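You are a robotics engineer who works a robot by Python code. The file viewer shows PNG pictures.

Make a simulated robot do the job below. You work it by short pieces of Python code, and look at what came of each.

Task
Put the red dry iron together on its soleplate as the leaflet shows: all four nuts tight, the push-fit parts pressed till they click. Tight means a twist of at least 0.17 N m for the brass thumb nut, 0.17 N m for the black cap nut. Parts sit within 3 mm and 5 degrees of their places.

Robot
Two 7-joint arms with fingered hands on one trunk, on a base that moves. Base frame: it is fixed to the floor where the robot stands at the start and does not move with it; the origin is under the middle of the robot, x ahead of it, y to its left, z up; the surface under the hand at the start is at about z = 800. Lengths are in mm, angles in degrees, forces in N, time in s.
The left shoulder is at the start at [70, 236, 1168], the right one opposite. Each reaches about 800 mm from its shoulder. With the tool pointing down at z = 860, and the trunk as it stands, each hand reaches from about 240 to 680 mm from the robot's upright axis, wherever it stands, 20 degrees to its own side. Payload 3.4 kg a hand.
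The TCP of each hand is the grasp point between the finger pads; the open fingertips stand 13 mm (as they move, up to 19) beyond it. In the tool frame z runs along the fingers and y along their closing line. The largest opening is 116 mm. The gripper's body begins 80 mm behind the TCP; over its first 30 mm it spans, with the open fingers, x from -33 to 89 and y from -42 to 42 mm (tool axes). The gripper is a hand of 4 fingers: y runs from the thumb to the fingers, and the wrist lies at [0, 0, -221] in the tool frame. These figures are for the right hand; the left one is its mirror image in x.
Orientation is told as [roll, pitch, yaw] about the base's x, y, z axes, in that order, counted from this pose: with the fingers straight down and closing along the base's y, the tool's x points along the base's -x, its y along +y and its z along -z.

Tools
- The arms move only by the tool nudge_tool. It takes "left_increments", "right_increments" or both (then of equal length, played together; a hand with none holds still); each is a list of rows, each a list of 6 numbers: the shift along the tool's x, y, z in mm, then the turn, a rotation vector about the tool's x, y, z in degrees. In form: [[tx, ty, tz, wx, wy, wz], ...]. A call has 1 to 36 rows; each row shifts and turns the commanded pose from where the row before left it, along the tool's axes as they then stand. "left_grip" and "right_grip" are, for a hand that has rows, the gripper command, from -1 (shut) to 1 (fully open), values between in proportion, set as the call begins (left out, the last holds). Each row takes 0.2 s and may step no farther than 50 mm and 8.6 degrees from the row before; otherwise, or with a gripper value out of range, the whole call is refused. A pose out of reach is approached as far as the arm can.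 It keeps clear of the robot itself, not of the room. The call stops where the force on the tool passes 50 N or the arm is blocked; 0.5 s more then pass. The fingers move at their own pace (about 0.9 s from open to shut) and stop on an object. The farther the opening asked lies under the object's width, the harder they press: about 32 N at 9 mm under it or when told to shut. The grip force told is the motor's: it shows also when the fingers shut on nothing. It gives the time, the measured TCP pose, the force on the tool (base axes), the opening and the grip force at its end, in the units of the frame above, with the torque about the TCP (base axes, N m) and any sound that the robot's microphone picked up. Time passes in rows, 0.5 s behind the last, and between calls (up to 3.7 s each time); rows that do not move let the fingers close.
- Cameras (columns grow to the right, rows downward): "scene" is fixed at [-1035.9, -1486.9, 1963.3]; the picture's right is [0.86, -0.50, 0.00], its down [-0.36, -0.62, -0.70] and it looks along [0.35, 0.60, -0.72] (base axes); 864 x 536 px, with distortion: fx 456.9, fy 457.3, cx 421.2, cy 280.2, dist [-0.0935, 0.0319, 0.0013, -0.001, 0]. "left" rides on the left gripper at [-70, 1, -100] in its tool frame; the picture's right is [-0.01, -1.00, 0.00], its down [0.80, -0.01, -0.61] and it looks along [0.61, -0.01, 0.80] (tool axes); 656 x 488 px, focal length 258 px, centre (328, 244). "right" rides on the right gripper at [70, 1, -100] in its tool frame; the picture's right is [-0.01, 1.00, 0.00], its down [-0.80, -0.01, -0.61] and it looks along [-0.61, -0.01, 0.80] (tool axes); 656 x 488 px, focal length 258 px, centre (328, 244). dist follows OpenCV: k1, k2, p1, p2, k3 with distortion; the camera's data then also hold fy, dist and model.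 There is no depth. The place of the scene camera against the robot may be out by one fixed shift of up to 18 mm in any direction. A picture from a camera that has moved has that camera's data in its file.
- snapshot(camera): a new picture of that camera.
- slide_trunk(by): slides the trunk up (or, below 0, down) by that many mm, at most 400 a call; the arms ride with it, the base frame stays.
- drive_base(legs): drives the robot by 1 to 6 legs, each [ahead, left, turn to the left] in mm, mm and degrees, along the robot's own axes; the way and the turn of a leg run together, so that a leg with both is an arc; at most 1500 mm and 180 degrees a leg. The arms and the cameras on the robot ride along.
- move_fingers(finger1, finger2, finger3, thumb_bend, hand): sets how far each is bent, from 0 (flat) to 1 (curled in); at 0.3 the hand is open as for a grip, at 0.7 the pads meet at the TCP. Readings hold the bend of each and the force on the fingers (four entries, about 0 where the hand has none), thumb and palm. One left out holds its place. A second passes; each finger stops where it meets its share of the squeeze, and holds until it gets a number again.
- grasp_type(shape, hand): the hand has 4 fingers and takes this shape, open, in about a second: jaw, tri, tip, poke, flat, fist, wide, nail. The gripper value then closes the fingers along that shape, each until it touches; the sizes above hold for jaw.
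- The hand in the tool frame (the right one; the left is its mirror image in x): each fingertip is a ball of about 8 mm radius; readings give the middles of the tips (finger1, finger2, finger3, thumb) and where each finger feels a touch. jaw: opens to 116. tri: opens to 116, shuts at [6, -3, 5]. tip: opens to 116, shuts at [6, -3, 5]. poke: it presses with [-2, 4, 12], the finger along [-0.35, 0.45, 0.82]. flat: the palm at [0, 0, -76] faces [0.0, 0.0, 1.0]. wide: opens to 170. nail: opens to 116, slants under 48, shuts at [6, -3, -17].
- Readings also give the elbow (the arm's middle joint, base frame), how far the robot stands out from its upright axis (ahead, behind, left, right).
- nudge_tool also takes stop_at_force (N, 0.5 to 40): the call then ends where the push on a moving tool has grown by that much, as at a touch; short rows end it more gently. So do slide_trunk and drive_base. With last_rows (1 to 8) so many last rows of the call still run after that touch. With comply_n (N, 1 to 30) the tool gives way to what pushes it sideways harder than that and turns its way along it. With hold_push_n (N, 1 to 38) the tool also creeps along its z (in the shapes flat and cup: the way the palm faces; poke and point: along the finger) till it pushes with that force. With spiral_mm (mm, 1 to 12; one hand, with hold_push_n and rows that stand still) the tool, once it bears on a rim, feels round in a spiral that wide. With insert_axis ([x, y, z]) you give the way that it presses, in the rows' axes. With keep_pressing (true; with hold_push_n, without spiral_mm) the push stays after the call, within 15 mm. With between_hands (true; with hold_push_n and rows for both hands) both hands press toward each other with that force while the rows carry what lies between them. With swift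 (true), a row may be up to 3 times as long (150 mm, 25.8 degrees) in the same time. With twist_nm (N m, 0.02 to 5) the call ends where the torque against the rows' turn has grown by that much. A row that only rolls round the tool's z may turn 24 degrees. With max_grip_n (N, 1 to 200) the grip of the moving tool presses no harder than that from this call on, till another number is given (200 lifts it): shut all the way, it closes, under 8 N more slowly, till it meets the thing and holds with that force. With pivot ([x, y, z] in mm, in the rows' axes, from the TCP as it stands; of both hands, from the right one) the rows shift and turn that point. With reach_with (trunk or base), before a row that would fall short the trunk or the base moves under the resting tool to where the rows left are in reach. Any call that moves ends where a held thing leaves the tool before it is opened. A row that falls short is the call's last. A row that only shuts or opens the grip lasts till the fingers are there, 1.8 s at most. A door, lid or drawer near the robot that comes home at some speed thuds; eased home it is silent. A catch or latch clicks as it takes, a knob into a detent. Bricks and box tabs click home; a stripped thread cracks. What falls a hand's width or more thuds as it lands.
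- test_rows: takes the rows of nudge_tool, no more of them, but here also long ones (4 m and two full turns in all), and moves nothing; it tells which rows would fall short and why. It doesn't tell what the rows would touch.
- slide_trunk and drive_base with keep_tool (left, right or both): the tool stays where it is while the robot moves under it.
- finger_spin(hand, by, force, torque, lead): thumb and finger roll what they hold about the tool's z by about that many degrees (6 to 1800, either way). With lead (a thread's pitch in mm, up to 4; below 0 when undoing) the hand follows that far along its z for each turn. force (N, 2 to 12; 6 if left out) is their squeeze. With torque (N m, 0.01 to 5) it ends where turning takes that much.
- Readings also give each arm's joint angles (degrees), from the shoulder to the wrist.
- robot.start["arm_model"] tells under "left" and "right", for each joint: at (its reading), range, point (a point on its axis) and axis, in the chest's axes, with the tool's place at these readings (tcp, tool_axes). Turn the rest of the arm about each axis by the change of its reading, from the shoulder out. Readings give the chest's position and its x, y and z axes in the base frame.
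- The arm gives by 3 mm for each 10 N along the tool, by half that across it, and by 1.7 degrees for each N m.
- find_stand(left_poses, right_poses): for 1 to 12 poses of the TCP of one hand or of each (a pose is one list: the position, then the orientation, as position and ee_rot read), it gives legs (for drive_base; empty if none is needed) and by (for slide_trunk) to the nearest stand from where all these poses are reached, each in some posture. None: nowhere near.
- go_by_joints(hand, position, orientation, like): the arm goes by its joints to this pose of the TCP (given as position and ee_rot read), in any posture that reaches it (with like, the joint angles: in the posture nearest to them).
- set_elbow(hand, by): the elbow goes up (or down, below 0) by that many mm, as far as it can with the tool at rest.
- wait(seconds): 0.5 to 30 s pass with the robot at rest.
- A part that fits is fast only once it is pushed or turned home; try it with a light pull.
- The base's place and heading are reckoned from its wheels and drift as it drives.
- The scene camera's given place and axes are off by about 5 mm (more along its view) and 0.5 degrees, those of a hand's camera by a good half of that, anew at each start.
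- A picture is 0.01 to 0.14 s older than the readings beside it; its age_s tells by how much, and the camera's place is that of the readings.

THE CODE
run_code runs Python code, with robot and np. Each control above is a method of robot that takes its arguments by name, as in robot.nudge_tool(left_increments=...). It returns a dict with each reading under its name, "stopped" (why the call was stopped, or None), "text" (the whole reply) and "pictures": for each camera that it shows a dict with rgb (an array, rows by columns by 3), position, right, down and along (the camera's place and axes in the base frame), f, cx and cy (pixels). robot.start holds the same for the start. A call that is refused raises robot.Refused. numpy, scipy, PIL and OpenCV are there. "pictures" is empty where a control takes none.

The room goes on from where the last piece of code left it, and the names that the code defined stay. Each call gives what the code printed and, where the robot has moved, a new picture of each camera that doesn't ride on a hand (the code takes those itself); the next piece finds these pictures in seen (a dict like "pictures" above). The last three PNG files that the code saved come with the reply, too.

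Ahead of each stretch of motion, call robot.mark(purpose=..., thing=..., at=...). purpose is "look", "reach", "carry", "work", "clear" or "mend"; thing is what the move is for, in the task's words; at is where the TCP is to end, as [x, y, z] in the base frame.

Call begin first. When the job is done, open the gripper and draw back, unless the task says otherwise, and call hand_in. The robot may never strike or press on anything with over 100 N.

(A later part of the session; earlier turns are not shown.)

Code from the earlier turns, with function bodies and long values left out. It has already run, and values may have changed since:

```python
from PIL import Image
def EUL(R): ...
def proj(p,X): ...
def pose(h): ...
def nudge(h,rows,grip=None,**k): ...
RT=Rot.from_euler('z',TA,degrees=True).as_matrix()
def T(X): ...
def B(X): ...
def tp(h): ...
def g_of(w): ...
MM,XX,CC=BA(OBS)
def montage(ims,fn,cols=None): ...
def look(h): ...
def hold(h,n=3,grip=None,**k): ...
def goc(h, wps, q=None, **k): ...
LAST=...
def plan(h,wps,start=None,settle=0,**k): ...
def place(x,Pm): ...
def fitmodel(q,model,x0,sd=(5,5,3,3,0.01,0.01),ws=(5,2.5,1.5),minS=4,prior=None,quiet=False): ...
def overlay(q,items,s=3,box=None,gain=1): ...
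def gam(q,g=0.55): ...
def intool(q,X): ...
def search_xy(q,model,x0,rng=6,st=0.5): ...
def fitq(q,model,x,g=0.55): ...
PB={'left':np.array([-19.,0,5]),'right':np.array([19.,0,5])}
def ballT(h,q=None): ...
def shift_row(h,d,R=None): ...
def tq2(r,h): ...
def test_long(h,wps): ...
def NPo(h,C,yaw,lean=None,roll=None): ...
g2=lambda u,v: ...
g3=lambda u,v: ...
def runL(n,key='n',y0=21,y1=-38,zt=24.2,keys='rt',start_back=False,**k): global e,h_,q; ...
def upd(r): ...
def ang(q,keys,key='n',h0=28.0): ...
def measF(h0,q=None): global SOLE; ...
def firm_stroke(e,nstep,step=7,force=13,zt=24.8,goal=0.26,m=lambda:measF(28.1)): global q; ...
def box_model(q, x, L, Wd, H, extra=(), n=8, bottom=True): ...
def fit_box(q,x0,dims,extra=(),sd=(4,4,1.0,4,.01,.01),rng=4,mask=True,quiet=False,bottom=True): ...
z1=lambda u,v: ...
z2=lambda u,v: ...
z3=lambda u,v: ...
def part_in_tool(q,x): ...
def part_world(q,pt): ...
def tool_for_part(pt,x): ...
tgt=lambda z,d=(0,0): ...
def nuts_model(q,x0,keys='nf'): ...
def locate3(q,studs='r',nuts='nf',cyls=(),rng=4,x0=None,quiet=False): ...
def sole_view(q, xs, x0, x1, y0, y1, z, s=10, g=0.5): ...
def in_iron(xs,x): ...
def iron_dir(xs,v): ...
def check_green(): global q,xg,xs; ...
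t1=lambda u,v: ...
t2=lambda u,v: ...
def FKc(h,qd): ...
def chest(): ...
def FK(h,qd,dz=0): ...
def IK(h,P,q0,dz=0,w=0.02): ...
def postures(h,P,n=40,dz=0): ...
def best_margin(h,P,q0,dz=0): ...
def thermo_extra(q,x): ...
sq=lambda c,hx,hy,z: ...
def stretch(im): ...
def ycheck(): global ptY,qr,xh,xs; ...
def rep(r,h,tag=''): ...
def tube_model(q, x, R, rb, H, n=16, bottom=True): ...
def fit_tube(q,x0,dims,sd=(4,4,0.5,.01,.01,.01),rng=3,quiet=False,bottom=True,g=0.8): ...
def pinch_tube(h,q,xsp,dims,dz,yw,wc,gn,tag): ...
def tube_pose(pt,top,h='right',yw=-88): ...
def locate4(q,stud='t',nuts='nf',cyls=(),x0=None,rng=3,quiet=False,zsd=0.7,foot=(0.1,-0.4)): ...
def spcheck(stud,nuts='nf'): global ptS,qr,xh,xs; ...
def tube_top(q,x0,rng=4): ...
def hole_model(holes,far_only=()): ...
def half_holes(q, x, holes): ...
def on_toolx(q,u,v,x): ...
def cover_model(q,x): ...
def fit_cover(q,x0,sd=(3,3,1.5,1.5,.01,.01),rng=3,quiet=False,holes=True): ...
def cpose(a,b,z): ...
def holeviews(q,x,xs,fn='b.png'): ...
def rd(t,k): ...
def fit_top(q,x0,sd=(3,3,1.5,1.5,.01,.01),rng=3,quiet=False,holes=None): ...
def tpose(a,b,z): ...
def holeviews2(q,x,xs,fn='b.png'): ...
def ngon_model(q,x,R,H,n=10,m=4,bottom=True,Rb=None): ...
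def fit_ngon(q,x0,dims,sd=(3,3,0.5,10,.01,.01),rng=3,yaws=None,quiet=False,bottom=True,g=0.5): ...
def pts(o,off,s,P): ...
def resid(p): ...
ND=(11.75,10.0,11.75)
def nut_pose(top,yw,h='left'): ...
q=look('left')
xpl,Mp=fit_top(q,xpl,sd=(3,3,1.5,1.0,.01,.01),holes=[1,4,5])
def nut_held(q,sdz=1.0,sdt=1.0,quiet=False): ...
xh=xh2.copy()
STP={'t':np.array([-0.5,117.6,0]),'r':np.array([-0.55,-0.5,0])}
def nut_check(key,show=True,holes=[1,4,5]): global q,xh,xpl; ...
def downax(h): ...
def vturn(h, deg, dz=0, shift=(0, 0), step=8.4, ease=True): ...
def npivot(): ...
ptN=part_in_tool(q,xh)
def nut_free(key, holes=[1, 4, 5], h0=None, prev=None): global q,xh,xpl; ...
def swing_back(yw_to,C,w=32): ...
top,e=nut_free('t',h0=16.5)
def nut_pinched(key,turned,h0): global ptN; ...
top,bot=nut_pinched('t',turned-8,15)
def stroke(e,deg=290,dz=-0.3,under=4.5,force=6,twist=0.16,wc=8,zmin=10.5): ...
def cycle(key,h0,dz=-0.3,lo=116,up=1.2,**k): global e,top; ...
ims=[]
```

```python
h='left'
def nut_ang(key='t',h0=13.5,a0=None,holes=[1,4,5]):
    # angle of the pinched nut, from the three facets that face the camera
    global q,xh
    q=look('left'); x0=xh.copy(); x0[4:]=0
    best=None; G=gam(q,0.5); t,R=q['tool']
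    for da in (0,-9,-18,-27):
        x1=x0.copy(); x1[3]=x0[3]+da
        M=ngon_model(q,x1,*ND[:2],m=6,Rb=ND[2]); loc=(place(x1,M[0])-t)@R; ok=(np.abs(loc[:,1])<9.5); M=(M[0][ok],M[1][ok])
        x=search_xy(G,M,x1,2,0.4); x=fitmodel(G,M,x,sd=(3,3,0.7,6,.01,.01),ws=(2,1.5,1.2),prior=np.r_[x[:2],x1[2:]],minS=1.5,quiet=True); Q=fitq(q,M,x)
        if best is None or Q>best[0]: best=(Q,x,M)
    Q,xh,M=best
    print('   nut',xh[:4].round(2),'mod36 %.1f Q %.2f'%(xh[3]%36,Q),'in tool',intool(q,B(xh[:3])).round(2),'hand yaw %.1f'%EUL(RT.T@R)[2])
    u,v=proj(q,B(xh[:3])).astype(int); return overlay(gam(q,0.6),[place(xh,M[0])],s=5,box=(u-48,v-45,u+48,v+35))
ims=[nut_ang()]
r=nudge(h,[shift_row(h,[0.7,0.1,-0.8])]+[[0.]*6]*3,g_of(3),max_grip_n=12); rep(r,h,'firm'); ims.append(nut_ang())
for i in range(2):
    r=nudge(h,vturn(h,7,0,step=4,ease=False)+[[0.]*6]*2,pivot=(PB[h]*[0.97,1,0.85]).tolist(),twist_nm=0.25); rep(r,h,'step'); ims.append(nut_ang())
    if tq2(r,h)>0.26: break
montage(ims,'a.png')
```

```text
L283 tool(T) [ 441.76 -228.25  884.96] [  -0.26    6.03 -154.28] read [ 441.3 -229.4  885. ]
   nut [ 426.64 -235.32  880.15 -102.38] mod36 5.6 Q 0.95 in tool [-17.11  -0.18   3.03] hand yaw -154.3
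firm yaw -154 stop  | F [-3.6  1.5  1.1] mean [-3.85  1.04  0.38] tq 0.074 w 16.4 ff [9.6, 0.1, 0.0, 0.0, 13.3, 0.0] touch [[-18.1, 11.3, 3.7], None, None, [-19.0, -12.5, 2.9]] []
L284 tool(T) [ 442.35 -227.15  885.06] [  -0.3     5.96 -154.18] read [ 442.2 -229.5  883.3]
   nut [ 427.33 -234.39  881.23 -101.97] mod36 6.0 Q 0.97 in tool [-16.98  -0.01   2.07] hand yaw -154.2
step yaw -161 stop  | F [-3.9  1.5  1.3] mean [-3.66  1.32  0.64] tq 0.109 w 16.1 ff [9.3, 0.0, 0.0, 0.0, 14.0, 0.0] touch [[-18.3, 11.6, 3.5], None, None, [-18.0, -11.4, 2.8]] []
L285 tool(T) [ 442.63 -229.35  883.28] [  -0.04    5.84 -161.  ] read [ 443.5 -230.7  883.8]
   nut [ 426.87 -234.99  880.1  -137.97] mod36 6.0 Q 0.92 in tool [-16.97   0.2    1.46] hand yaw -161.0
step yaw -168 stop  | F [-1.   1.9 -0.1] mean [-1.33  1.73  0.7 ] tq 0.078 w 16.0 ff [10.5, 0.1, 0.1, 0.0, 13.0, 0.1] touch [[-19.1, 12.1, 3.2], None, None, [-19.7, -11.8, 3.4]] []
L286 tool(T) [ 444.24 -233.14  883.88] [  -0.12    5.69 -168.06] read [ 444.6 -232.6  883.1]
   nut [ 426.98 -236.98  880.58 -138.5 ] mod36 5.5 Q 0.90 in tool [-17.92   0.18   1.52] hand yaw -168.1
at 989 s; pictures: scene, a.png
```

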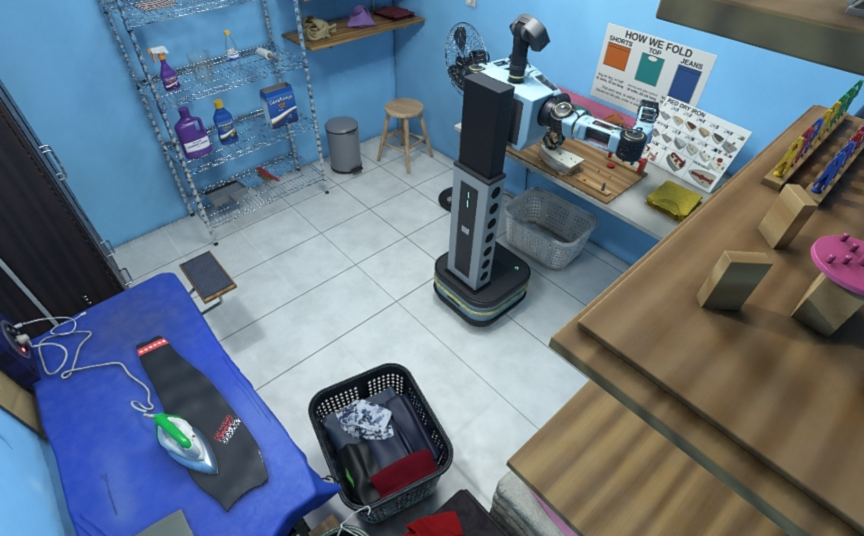

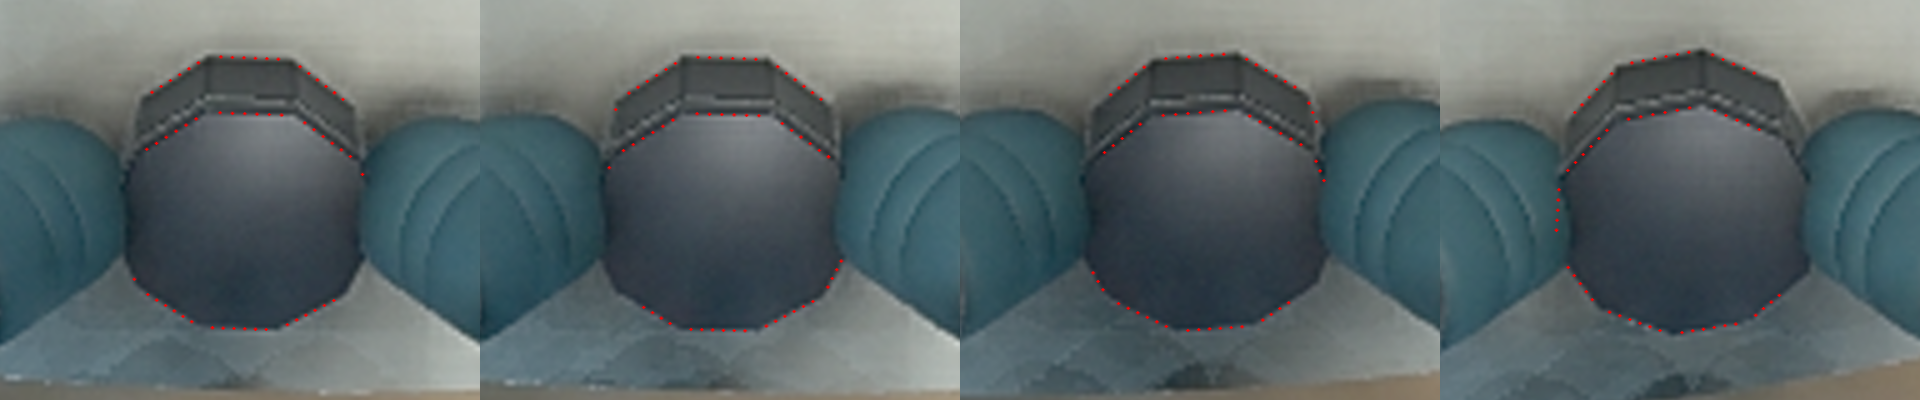

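```python
cb=ballT('left'); dC=xh[:3]-ballT('left',q); C=np.r_[cb[:2]+dC[:2],cb[2]+0.5]
swing_back(-67,C); top,e=nut_free('t',h0=13.6)
print(tp('left'),xh[3]%36)
```

```text
L287 tool(T) [ 421.74 -219.96  884.11] [  0.51   6.01 -66.69] read [ 419.3 -220.9  884.1]
nut [ 426.06 -233.25  880.38 -137.15] Q 0.73 | plate [ 428.77 -347.76  865.32    1.15] | top [ 0.09 -3.06 15.07] | nut-ball [-2.99  3.57  3.23] ball over plate 11.8
(array([ 419.32023091, -220.89561777,  884.1       ]), array([  0.5,   6. , -66.6])) 6.854966745292273
at 994 s; pictures: scene, a.png
```

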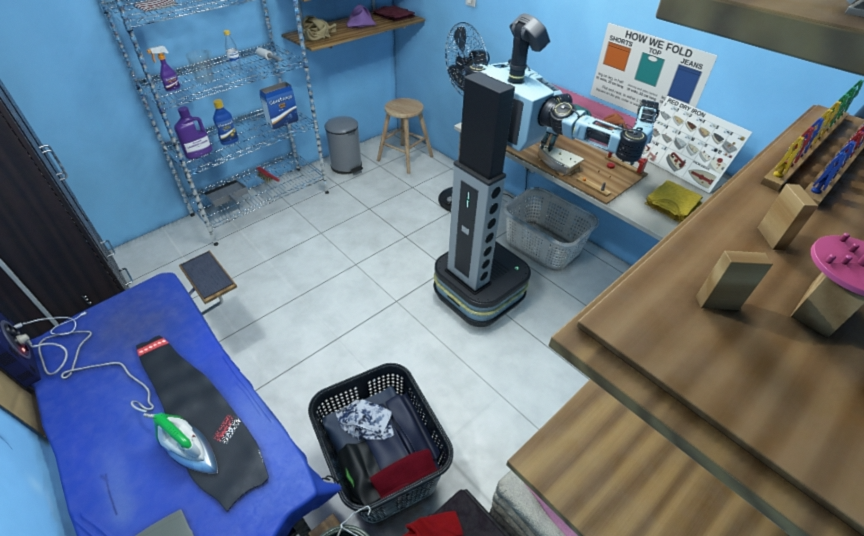

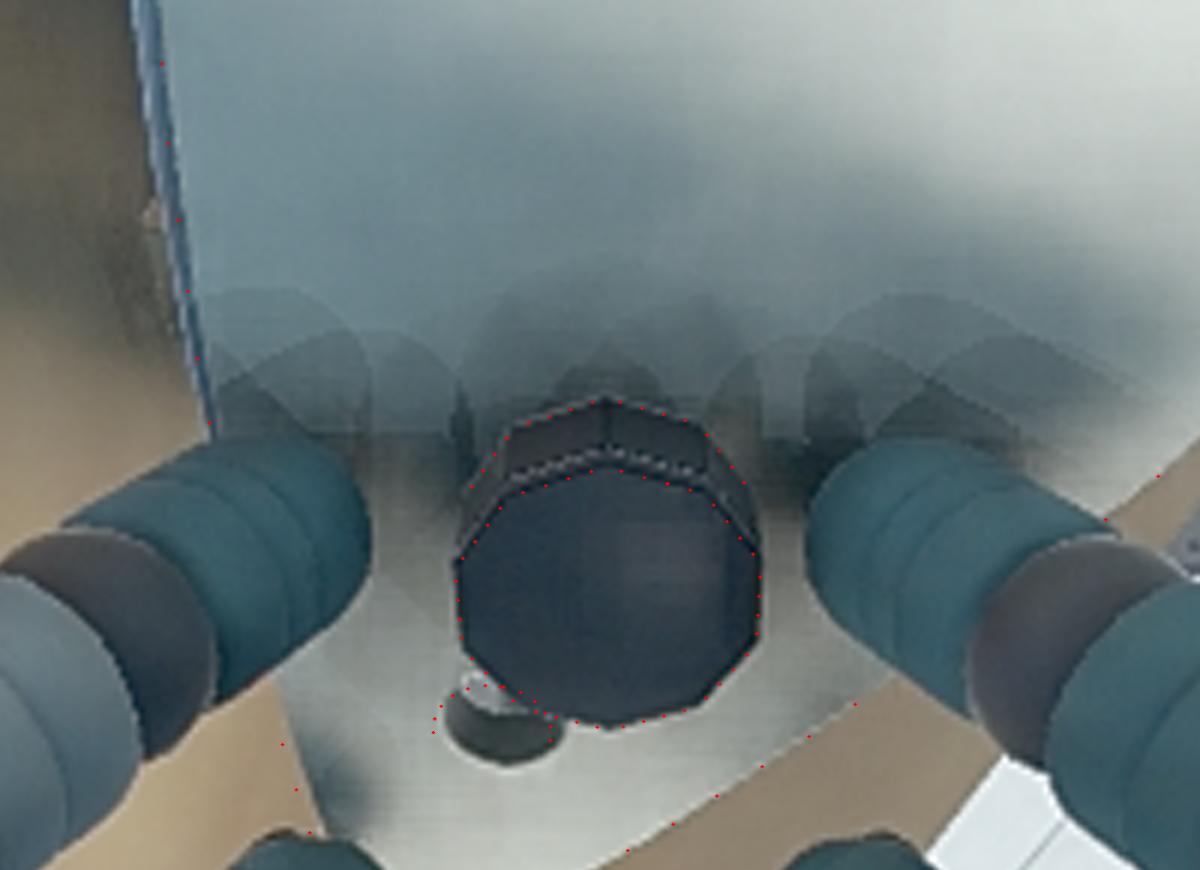

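```python
print(intool(q,B(xh[:3])))
xpl=np.array([427.9,-354.2,867.2,0.7,0,0])
nudge(h,[shift_row(h,np.r_[0.85*e[:2],-0.6])]+[[0.]*6]*1)
xh[:2]=xh[:2]; ims=[nut_ang()]; e=xh[:3]-ballT('left',q); print(e, LAST['left_finger forces'])
montage(ims,'a.png')
```

```text
[-14.22567966  -1.30478725   2.24718548]
L288 tool(T) [ 419.34 -218.07  884.38] [  0.56   5.78 -66.73] read [ 418.2 -217.3  883.5]
   nut [ 424.91 -235.59  880.6  -137.05] mod36 7.0 Q 0.74 in tool [-18.58  -1.82   1.91] hand yaw -66.7
[-1.74148954 -0.63614365  3.10206635] [0.1, 0.0, 0.0, 0.0, 0.0, 0.0]
at 998 s; pictures: scene, a.png
```

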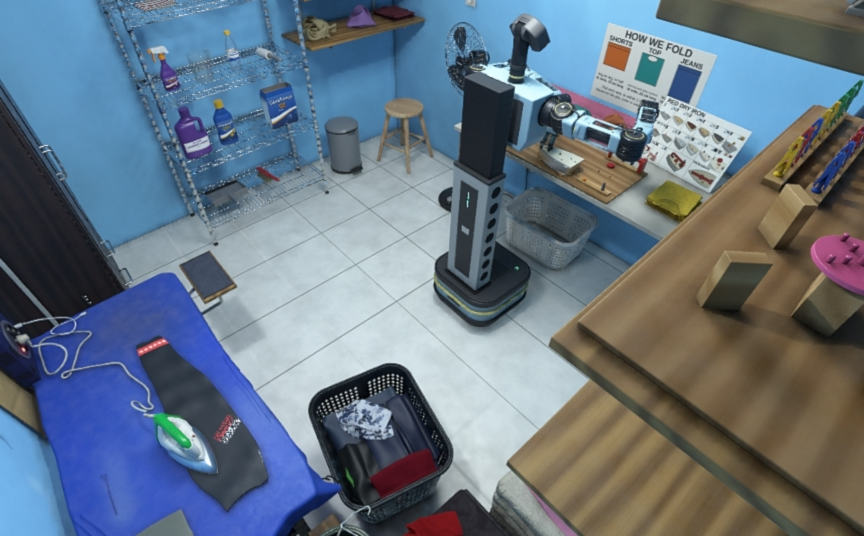

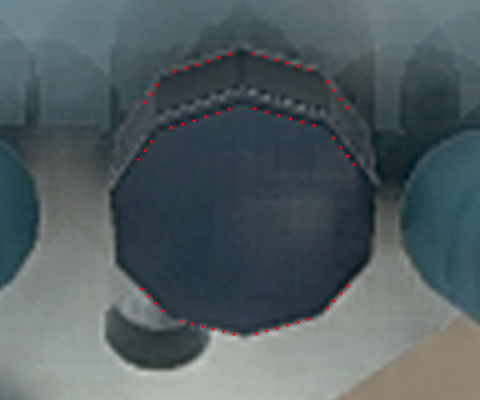

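```python
r=nudge(h,[shift_row(h,[-1.4,-0.5,-0.9])]+[[0.]*6]*3,g_of(3),max_grip_n=22); rep(r,h,'firm'); print(r['left_fingertips']); ims=[nut_ang()]
for i in range(3):
    if np.linalg.norm(r['left_force'])>8: break
    r=nudge(h,vturn(h,6,0,step=3,ease=False),pivot=(PB[h]*[0.97,1,0.85]).tolist(),twist_nm=0.27); rep(r,h,'step'); print(r['left_torque'],r['left_fingertips']); ims.append(nut_ang())
    if tq2(r,h)>0.25: break
montage(ims,'a.png')
```

```text
firm yaw -67 stop  | F [-0.1  1.9  7.2] mean [0.21 1.25 7.54] tq 0.017 w 17.2 ff [0.7, 0.1, 0.0, 0.1, 0.9, 0.0] touch [[-18.5, 12.8, 2.9], None, None, [-18.8, -10.8, 3.2]] []
[[-18.6, 19.0, 4.7], [18.7, 12.2, 4.8], [19.3, -10.2, 3.7], [-19.3, -17.7, 3.3]]
L289 tool(T) [ 416.79 -217.14  884.36] [  0.38   5.69 -66.84] read [ 415.5 -218.   883.8]
   nut [ 425.54 -236.95  882.52 -138.45] mod36 5.6 Q 0.80 in tool [-21.73   0.25  -0.31] hand yaw -66.8
step yaw -72 stop  | F [-0.7  2.6  2. ] mean None tq 0.128 w 17.4 ff [19.8, 0.0, 0.1, 0.1, 19.5, 0.1] touch [[-20.2, 11.8, 2.0], None, None, [-19.9, -12.0, 1.7]] []
[-0.02, -0.13, 0.13] [[-18.9, 16.1, 3.4], [19.1, 9.2, 3.5], [19.6, -6.8, 3.4], [-18.6, -15.9, 3.3]]
L290 tool(T) [ 417.69 -214.64  882.01] [  0.38   6.01 -72.36] read [ 418.2 -216.9  883.1]
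   nut [ 425.06 -236.25  881.54 -138.84] mod36 5.2 Q 0.74 in tool [-22.76   0.49  -1.92] hand yaw -72.4
step yaw -78 stop  | F [-1.5  4.   4. ] mean None tq 0.252 w 17.4 ff [22.5, 0.0, 0.0, 0.0, 19.7, 0.0] touch [[-19.7, 11.8, 2.2], None, None, [-20.2, -11.3, 2.8]] []
[-0.04, -0.1, 0.24] [[-18.9, 16.1, 3.4], [19.1, 9.2, 3.5], [19.6, -6.8, 3.4], [-18.6, -15.9, 3.3]]
L291 tool(T) [ 419.88 -214.81  882.38] [  0.5    6.05 -78.3 ] read [ 418.5 -215.7  884.2]
   nut [ 425.25 -237.43  881.6  -174.34] mod36 5.7 Q 0.69 in tool [-23.19   0.69  -1.67] hand yaw -78.3
at 1005 s; pictures: scene, a.png
```

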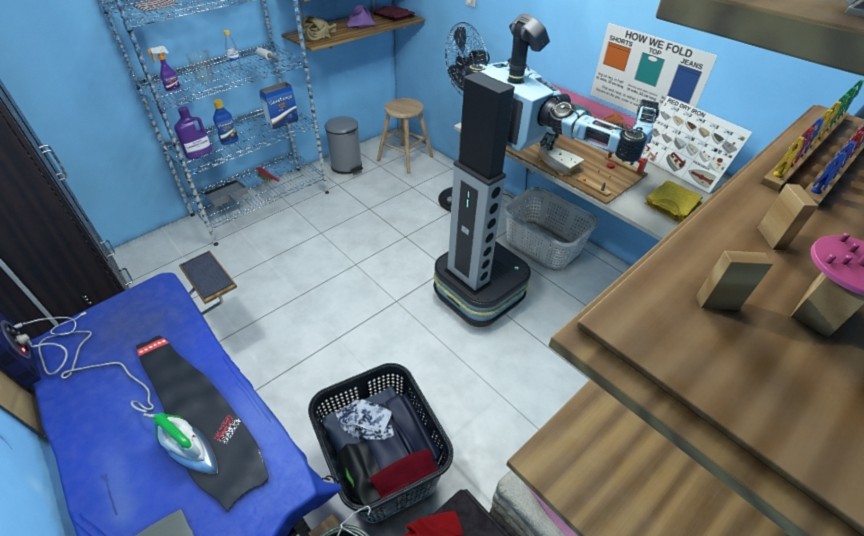

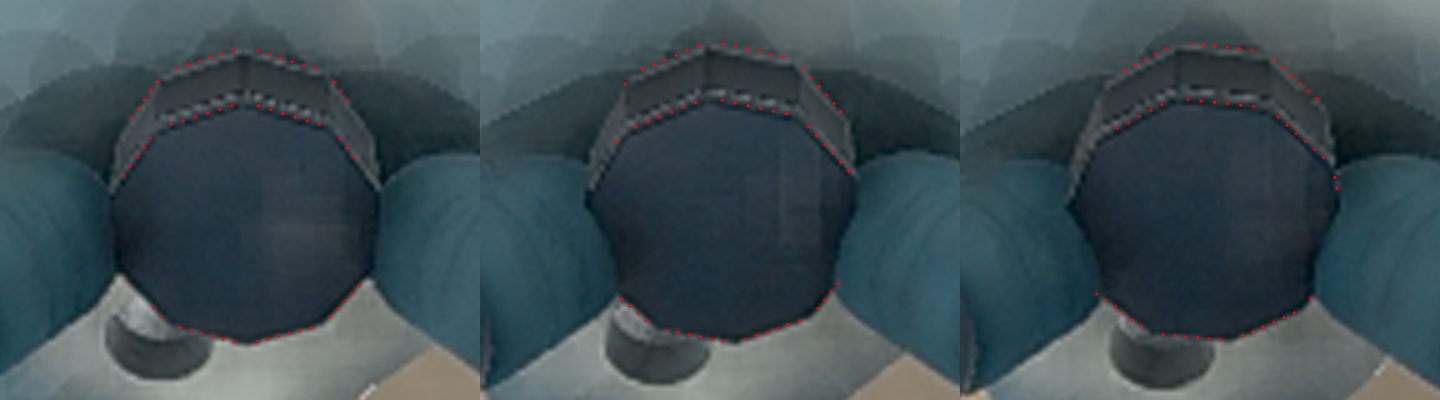

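```python
R=pose(h)[1]; d=T(R@np.array([-1.5,0,0]))
r=nudge(h,vturn(h,4,1.6,shift=d[:2],step=2,ease=False),pivot=[-21.5,0,3],twist_nm=0.3); rep(r,h,'step'); print(r['left_torque'],r['left_force'],r['left_fingertips']); ims=[nut_ang()]
def tq_nut(r):
    t,R=pose('left'); c=R@np.array(intool(q,B(xh[:3])))/1000
    return float(np.array(r['left_torque'])[2]-np.cross(c,np.array(r['left_force']))[2])
print('about nut axis %.3f'%tq_nut(r))
montage(ims,'a.png')
```

```text
step yaw -83 stop  | F [-1.9  8.9  0.3] mean None tq 0.154 w 17.1 ff [19.9, 0.0, 0.1, 0.0, 16.9, 0.0] touch [[-19.9, 11.8, 2.1], None, None, [-21.2, -11.0, 3.1]] []
[0.03, -0.12, 0.14] [-3.4, 8.4, 0.3] [[-18.9, 16.1, 3.4], [19.1, 9.2, 3.5], [19.6, -6.8, 3.4], [-19.3, -14.5, 3.0]]
L292 tool(T) [ 423.26 -213.73  883.25] [  0.21   6.17 -82.64] read [ 422.6 -215.3  883.2]
   nut [ 426.62 -237.33  882.07 -175.19] mod36 4.8 Q 0.69 in tool [-23.82   0.32  -1.39] hand yaw -82.6
about nut axis 0.155
at 1006 s; pictures: scene, a.png
```

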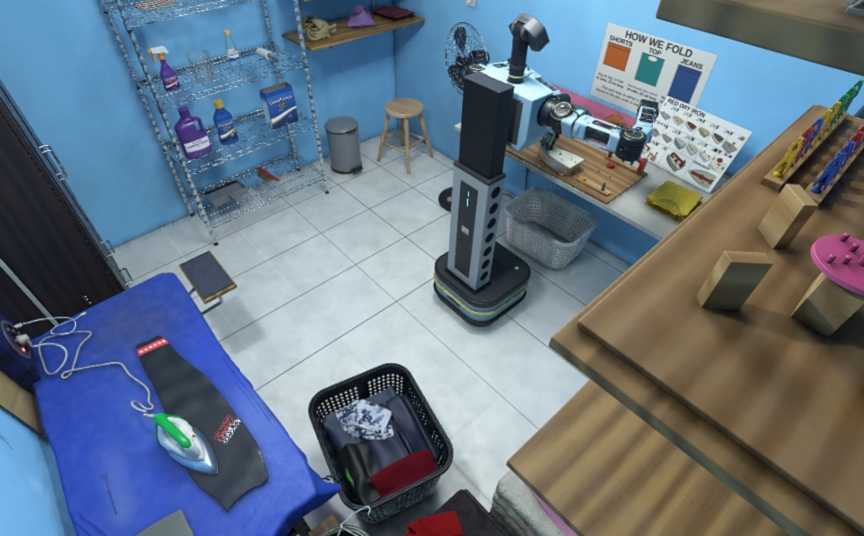

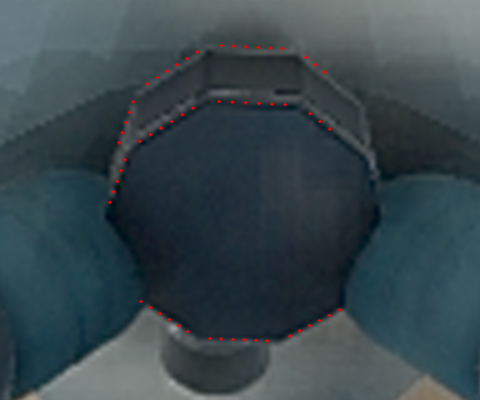

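```python
r=hold(h,2,g_of(29)); rep(r,h,'open')
ims=[nut_ang()]; e=xh[:3]-ballT('left',q); print(e)
y0=tp(h)[1][2]
r=nudge(h,vturn(h,y0+101,e[2]-3.2,shift=e[:2],step=7,ease=False)+[[0.]*6],pivot=PB[h].tolist()); rep(r,h,'on')
ims.append(nut_ang()); e=xh[:3]-ballT('left',q); print(e)
montage(ims,'a.png')
```

```text
open yaw -83 stop  | F [-0.3  0.1  1. ] mean [-0.19  1.27  1.93] tq 0.005 w 27.5 ff [0.4, 0.0, 0.1, 0.1, 0.4, 0.0] touch [[-22.9, 20.5, 13.2], None, None, [-23.4, -21.9, 12.9]] []
L293 tool(T) [ 421.81 -212.57  884.05] [  0.06   6.18 -82.57] read [ 423.1 -212.9  883.6]
   nut [ 424.35 -236.56  882.07 -211.67] mod36 4.3 Q 0.73 in tool [-24.19  -0.59  -0.63] hand yaw -82.6
[ 0.15830069 -5.78897326  5.03762244]
on yaw -101 stop  | F [-0.3 -0.6 -0.1] mean None tq 0.013 w 27.5 ff [0.0, 0.0, 0.1, 0.1, 0.1, 0.1] touch None []
L294 tool(T) [ 426.63 -223.12  883.79] [   0.23    5.92 -101.06] read [ 427.5 -224.6  884.6]
   nut [ 424.36 -236.48  880.37 -242.3 ] mod36 9.7 Q 0.61 in tool [-13.82   0.33   2.01] hand yaw -101.1
[1.23796444 4.69109136 3.50884355]
at 1011 s; pictures: scene, a.png
```

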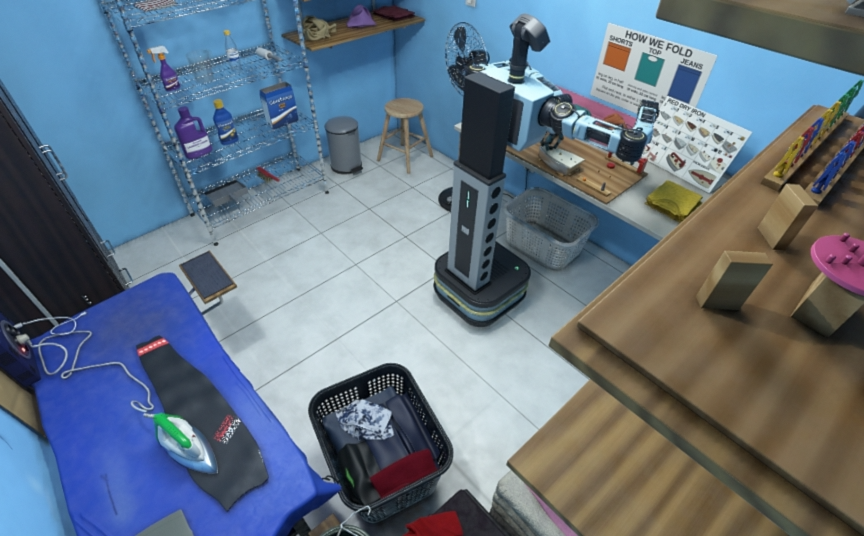

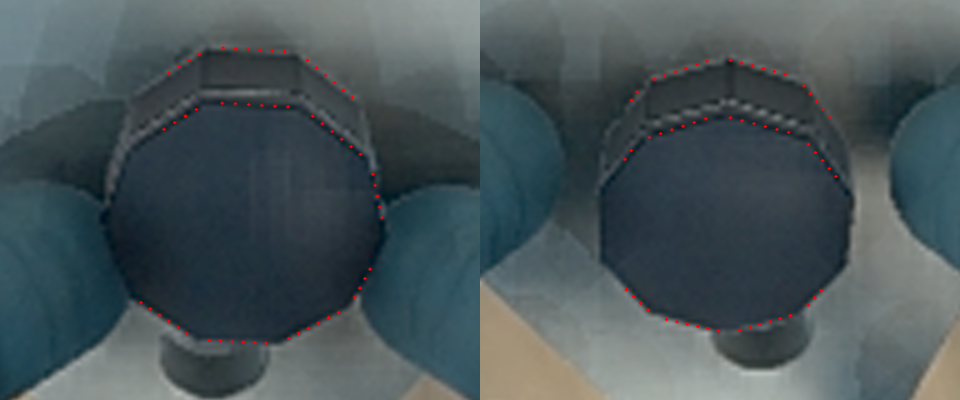

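```python
r=nudge(h,[shift_row(h,np.r_[0.85*e[:2],0])]+[[0.]*6]*1); rep(r,h,'centre')
ims=[nut_ang()]; e=xh[:3]-ballT('left',q); print(e)
montage(ims,'a.png')
```

```text
centre yaw -101 stop  | F [-0.3  0.4  0.1] mean None tq 0.017 w 27.5 ff [0.0, 0.1, 0.0, 0.1, 0.0, 0.0] touch None []
L295 tool(T) [ 429.7  -220.1   884.62] [   0.24    5.86 -101.  ] read [ 430.  -220.1  885.8]
   nut [ 426.7  -236.24  880.23 -247.7 ] mod36 4.3 Q 0.87 in tool [-16.78   0.12   2.69] hand yaw -101.0
[0.48778561 1.91149393 2.52709326]
at 1012 s; pictures: scene, a.png
```

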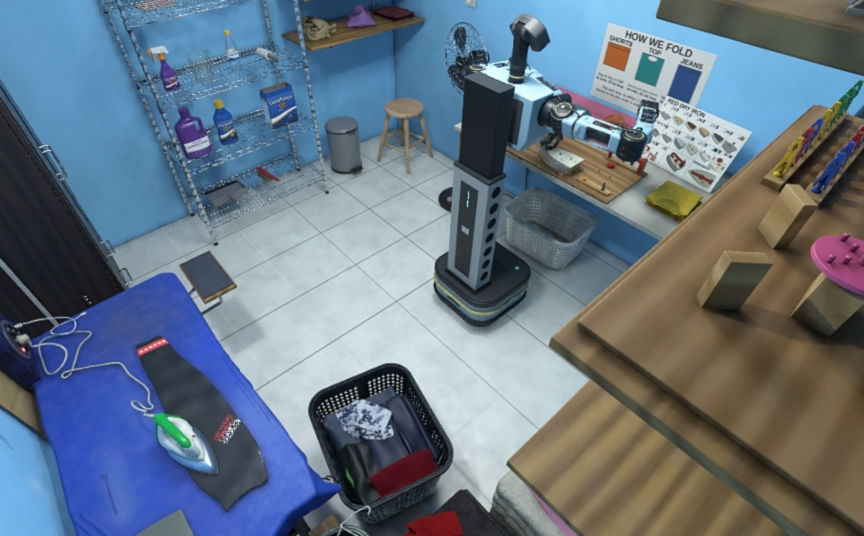

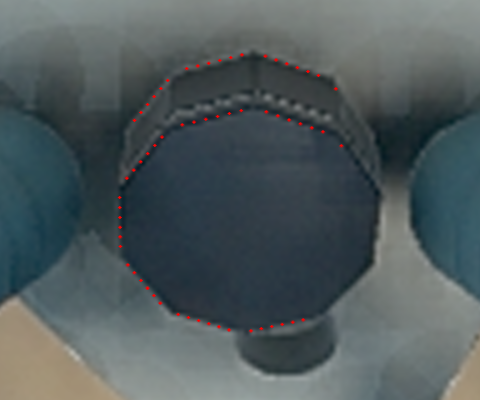

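```python
r=nudge(h,[shift_row(h,[0.3,1.3,-1.2])]+[[0.]*6]*4,g_of(3),max_grip_n=22); rep(r,h,'firm'); print(r['left_fingertips']); ims=[nut_ang()]
montage(ims,'a.png')
```

```text
firm yaw -101 stop  | F [-1.3 -1.   1. ] mean [-1.02 -0.53  2.01] tq -0.050 w 15.3 ff [19.4, 0.0, 0.1, 0.0, 21.2, 0.1] touch [[-18.3, 13.0, 3.9], None, None, [-18.7, -12.2, 2.9]] []
[[-18.8, 17.3, 5.8], [19.0, 7.8, 1.4], [19.7, -7.9, 1.5], [-18.6, -16.3, 4.2]]
L296 tool(T) [ 429.69 -217.93  883.96] [   0.29    5.88 -101.08] read [ 429.6 -219.8  884.3]
   nut [ 426.42 -235.38  880.34 -282.33] mod36 5.7 Q 0.81 in tool [-18.03   0.14   1.78] hand yaw -101.1
at 1017 s; pictures: scene, a.png
```

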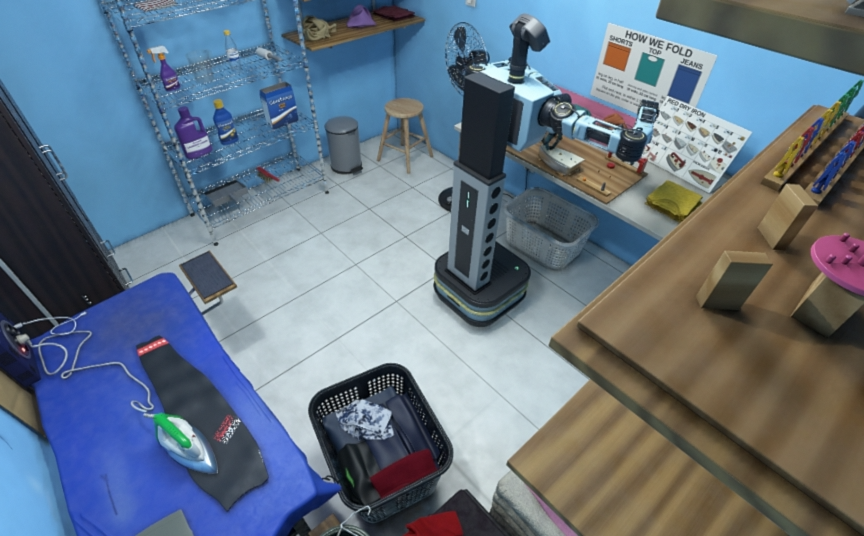

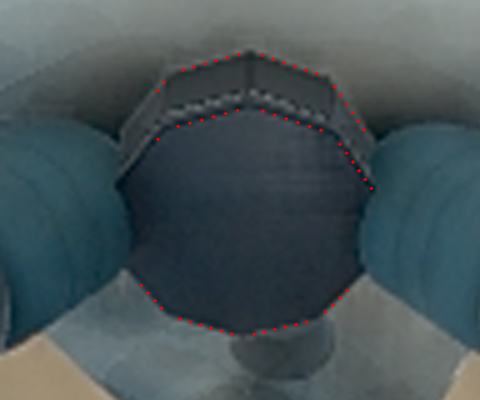

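```python
def tighten(n=4,step=5,goal=0.25):
    global ims
    for i in range(n):
        piv=intool(q,B(xh[:3]))+[0,0,2]
        r=nudge(h,vturn(h,step,0,step=step/2+.01,ease=False),pivot=[float(np.clip(piv[0],-20.5,-17.5)),0.,4.],twist_nm=0.28); rep(r,h,'step'); ims.append(nut_ang()); tq=tq_nut(r); print('   about nut axis %.3f'%tq)
        if tq>goal or np.linalg.norm(r['left_force'][:2])>7: break
    return r
r=tighten()
montage(ims,'a.png',cols=4)
```

```text
step yaw -106 stop  | F [-1.5 -1.4  0.6] mean None tq 0.089 w 15.4 ff [19.6, 0.0, 0.1, 0.0, 21.5, 0.1] touch [[-19.2, 12.4, 2.9], None, None, [-19.4, -11.9, 3.0]] []
L297 tool(T) [ 431.54 -217.84  883.08] [   0.26    5.9  -106.1 ] read [ 431.7 -220.5  883.3]
   nut [ 426.82 -235.87  879.98 -284.  ] mod36 4.0 Q 0.83 in tool [-18.85   0.46   1.18] hand yaw -106.1
   about nut axis 0.090
step yaw -111 stop  | F [-0.1  0.8 -0.9] mean None tq 0.156 w 15.7 ff [20.4, 0.0, 0.0, 0.0, 22.2, 0.0] touch [[-18.8, 12.4, 3.0], None, None, [-18.8, -10.6, 3.2]] []
L298 tool(T) [ 432.15 -217.54  884.87] [   0.43    6.11 -110.9 ] read [ 432.  -219.7  883.5]
   nut [ 426.15 -234.5   881.15 -318.78] mod36 5.2 Q 0.88 in tool [-18.28   0.43   1.78] hand yaw -110.9
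   about nut axis 0.156
step yaw -116 stop  | F [ 0.1 -0.   0.1] mean None tq 0.168 w 15.7 ff [21.0, 0.0, 0.0, 0.0, 22.9, 0.0] touch [[-18.1, 11.7, 2.9], None, None, [-19.5, -10.9, 2.9]] []
L299 tool(T) [ 433.54 -219.53  883.76] [   0.55    6.04 -115.71] read [ 434.3 -219.2  883.4]
   nut [ 426.   -236.55  880.53 -319.52] mod36 4.5 Q 0.88 in tool [-18.84   0.59   1.26] hand yaw -115.7
   about nut axis 0.168
step yaw -120 stop  | F [-1.1  0.8  0.5] mean None tq 0.325 w 15.7 ff [22.3, 0.1, 0.1, 0.0, 23.9, 0.0] touch [[-19.4, 12.2, 3.0], None, None, [-18.9, -11.5, 3.1]] []
L300 tool(T) [ 435.92 -219.34  882.81] [   0.51    5.99 -120.63] read [ 435.4 -221.3  884.8]
   nut [ 427.01 -235.39  879.49 -322.02] mod36 2.0 Q 0.91 in tool [-18.6   0.5   1.4] hand yaw -120.6
   about nut axis 0.324
at 1021 s; pictures: scene, a.png
```

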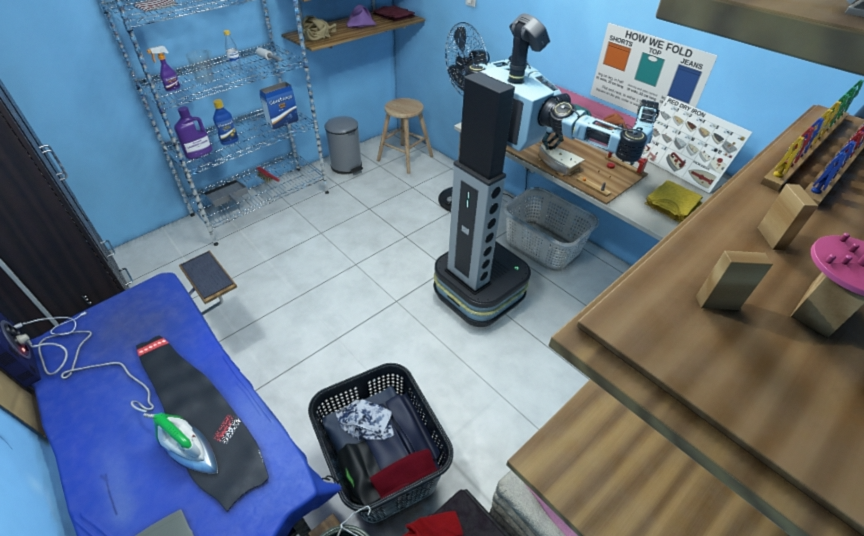

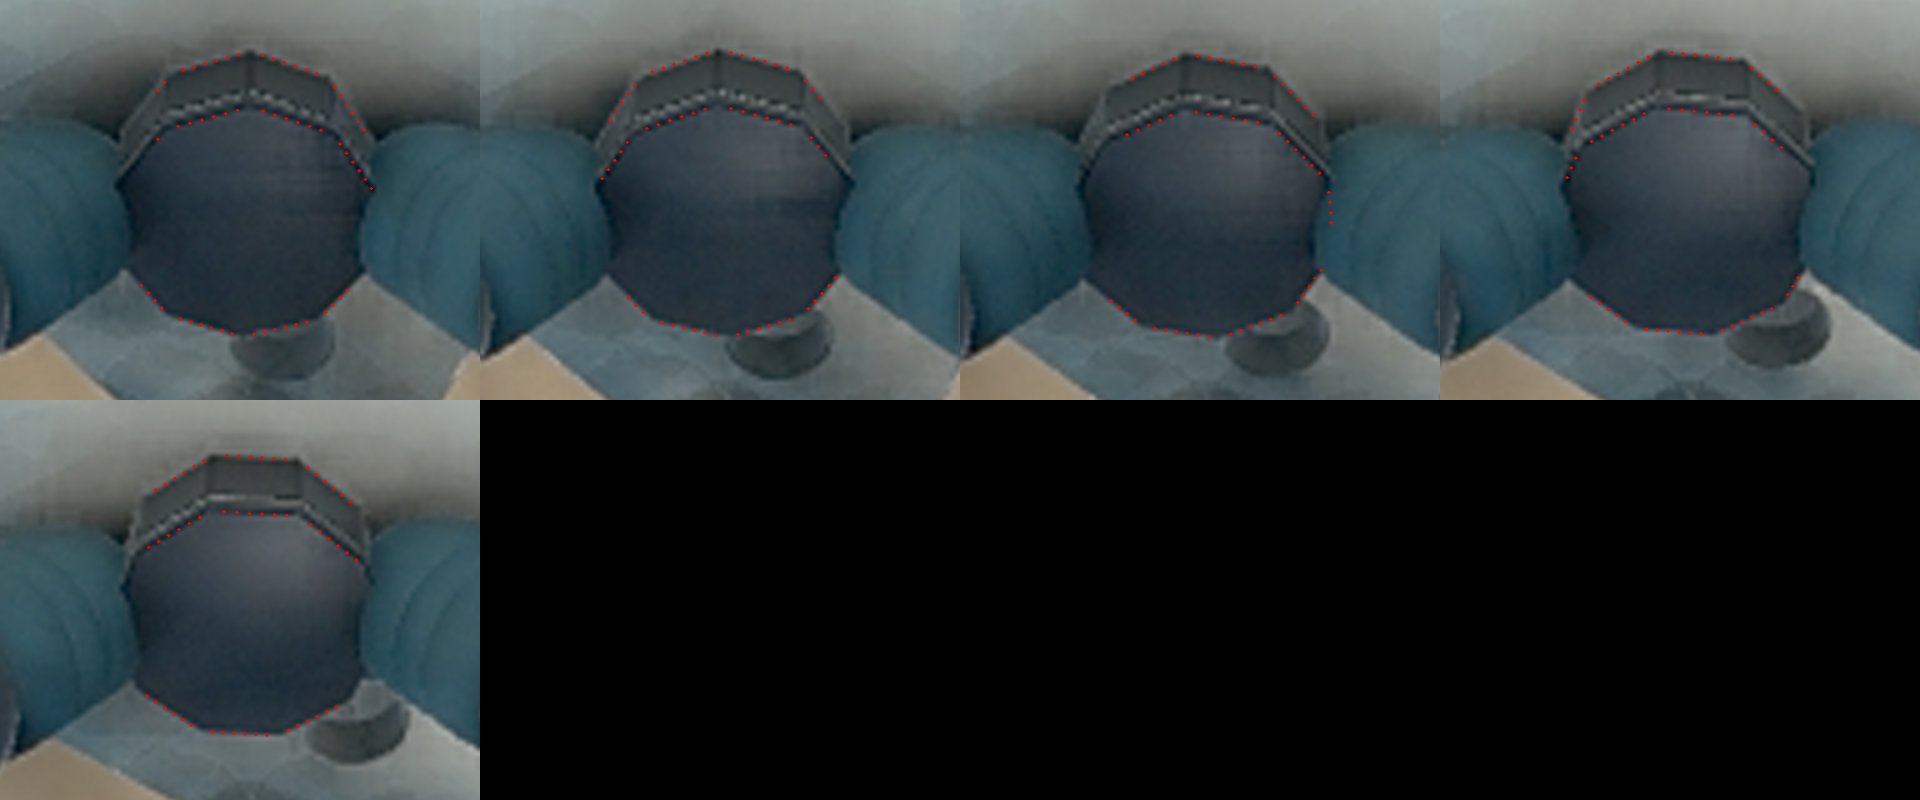

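```python
for n in range(258,274):
    qq=CC.get('L%d'%n)
    if qq is not None: print(n,T(qq['tool'][0]).round(1),EUL(RT.T@qq['tool'][1]).round(1),'ball',ballT('left',qq).round(1))
print(ptN)
```

```text
258 [ 425.4 -299.7  885.6] [ -0.2   0.9 -88.9] ball [ 425.7 -318.6  880.3]
259 [ 425.2 -301.9  876.1] [ -0.2   0.8 -88.9] ball [ 425.5 -320.8  870.8]
260 [ 426.6 -300.6  876.2] [ -0.2   0.9 -88.8] ball [ 427.  -319.5  870.9]
261 [ 427.6 -299.6  872. ] [ -0.2   0.8 -89. ] ball [ 428.  -318.5  866.7]
262 [ 425.1 -298.2  917.4] [ -0.4   0.7 -89.3] ball [ 425.2 -317.1  912.2]
263 [ 364.2 -108.1  850.1] [0.1 6.1 3.3] ball [ 382.6 -107.   843.1]
264 [ 366.2 -110.7  828. ] [-0.2  5.7  4.3] ball [ 384.5 -109.3  821.1]
265 [ 368.  -110.6  829.6] [-0.3  5.7  4.3] ball [ 386.4 -109.2  822.8]
266 [ 439.8 -241.8  916. ] [ -0.1   5.9 146.2] ball [ 424.5 -231.5  909.1]
267 [ 439.4 -247.5  892.1] [ -3.1   5.8 145.8] ball [ 424.3 -237.   885.2]
268 [ 439.9 -244.9  894.2] [ -1.6   5.8 146.1] ball [ 424.8 -234.5  887.3]
269 [ 438.7 -246.   889.7] [ -1.5   5.9 146. ] ball [ 423.6 -235.6  882.8]
270 [ 416.5 -250.   885. ] [-1.5  5.7 55.9] ball [ 427.  -234.9  878.1]
271 [ 414.4 -222.   884.1] [ -1.6   5.6 -52. ] ball [ 425.6 -236.6  877.2]
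272 [ 443.3 -230.5  884.5] [  -1.4    5.3 -160.5] ball [ 425.9 -236.5  877.8]
273 [ 440.  -247.2  883.7] [ -0.2   5.9 135. ] ball [ 427.  -234.2  876.8]
(array([-18.47778454,   1.86703855,   3.7673851 ]), array([[-0.29126163,  0.95086243,  0.10501099],
       [ 0.95599809,  0.29333756, -0.00455283],
       [-0.03513278,  0.09906424, -0.99446064]]))
at 1021 s; pictures: none, as the robot has not moved
```

```python
h='left'
cb=ballT(h); y0=tp(h)[1][2]
wps=[NPo(h,[cb[0],cb[1],cb[2]+25],y0),NPo(h,[415,-175,915],-60),NPo(h,[392,-85,885],0),NPo(h,[382.5,-47.5,843],30)]
rows=plan(h,wps); print(len(rows))
t=robot.test_rows(left_increments=rows+[shift_row(h,[0,0,0])]); print(t['text'][:400])
t=test_long(h,wps+[NPo(h,[382.5,-47.5,821],30)])
```

```text
23
every row is in reach
left fingertips at the last pose, as now bent (base frame): [[377.0, 33.0, 844.0], [354.0, 2.0, 850.0], [363.0, -10.0, 850.0], [398.0, 8.0, 843.0]]
every row is in reach
left fingertips at the last pose, as now bent (base frame): [[377.0, 33.0, 822.0], [354.0, 2.0, 828.0], [363.0, -10.0, 828.0], [398.0, 8.0, 821.0]]
at 1021 s; pictures: scene
```

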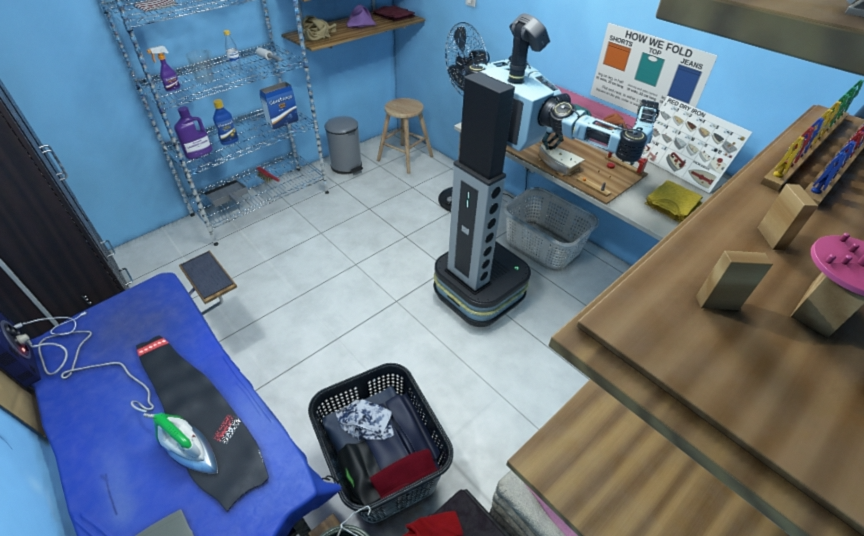

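```python
robot.mark(purpose='reach',thing='black cap nut (second)',at=NPo(h,[382.5,-47.5,821],30)[0].tolist())
r=nudge(h,[[0.]*6]*2+plan(h,wps,settle=2),g_of(36),max_grip_n=6); rep(r,h,'over')
q=look(h)
xh,M=fit_ngon(q,[382.5,-47.5,825.5,30,0,0],ND,sd=(3,3,1.0,10,.01,.01),rng=5)
print(xh[:3]-ballT(h,q))
u,v=proj(q,B(xh[:3])).astype(int); Image.fromarray(overlay(gam(q,0.6),[place(xh,M[0])],s=5,box=(u-120,v-80,u+120,v+100))).save('a.png')
```

```text
over yaw 29 stop  | F [ 0.   0.6 -0.4] mean [-0.02  0.47  0.06] tq 0.000 w 35.9 ff [0.0, 0.0, 0.0, 0.0, 0.1, 0.1] touch None []
L301 tool(T) [369.75 -54.39 848.92] [ 0.33  5.93 29.05] read [369.1 -54.7 848.3]
L301 nut [383.36 -47.6  826.28  -0.71  -0.     0.  ] score 7.1 Q 0.79
[ -2.44831425  -2.16395644 -15.70968536]
at 1027 s; pictures: scene, a.png
```

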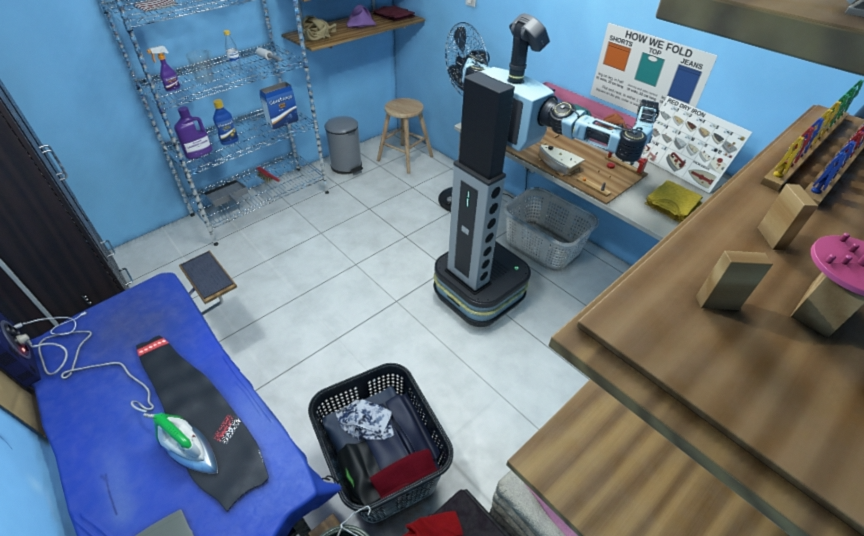

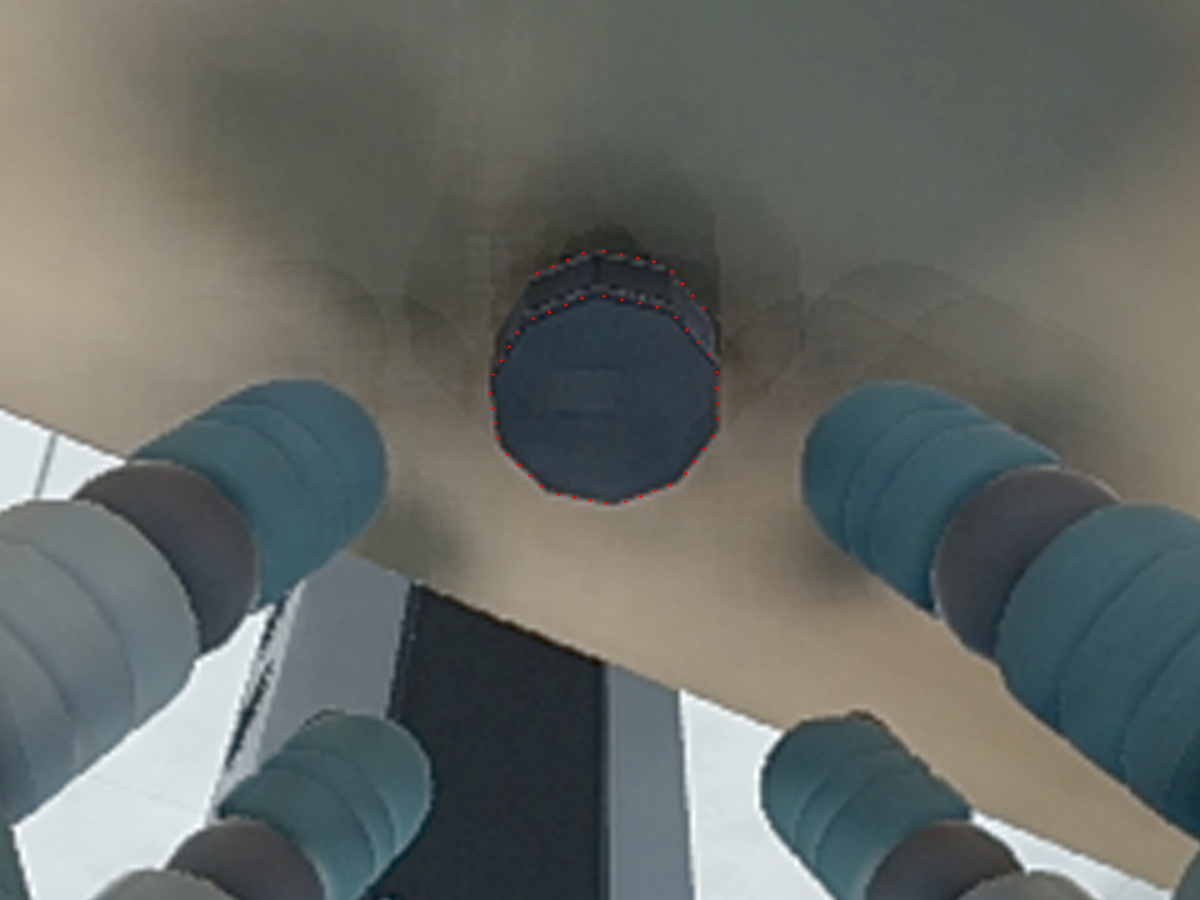

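```python
r=goc(h,[NPo(h,[xh[0],xh[1],823.3],34)],q=q,grip=g_of(31),pk=dict(settle=2)); rep(r,h,'down')
q=look(h); xh,M=fit_ngon(q,xh,ND,sd=(3,3,1.0,10,.01,.01),rng=4,yaws=[xh[3]-4,xh[3],xh[3]+4])
e=xh[:3]-ballT(h,q); print(e,intool(q,B(xh[:3])))
u,v=proj(q,B(xh[:3])).astype(int); Image.fromarray(overlay(gam(q,0.6),[place(xh,M[0])],s=5,box=(u-100,v-60,u+100,v+60))).save('a.png')
```

```text
down yaw 34 stop  | F [ 0.  -0.4 -0.9] mean [-0.03  0.22 -0.33] tq 0.037 w 30.5 ff [0.0, 0.0, 0.0, 0.0, 0.1, 0.0] touch None []
L302 tool(T) [368.6  -57.94 830.05] [ 0.19  6.16 34.21] read [367.4 -58.8 831.8]
L302 nut [383.08 -47.13 824.57   0.23  -0.     0.  ] score 6.5 Q 0.82
[-0.68229956  0.47266093  1.52318888] [-18.53969137   0.77943522   3.52025606]
at 1028 s; pictures: scene, a.png
```

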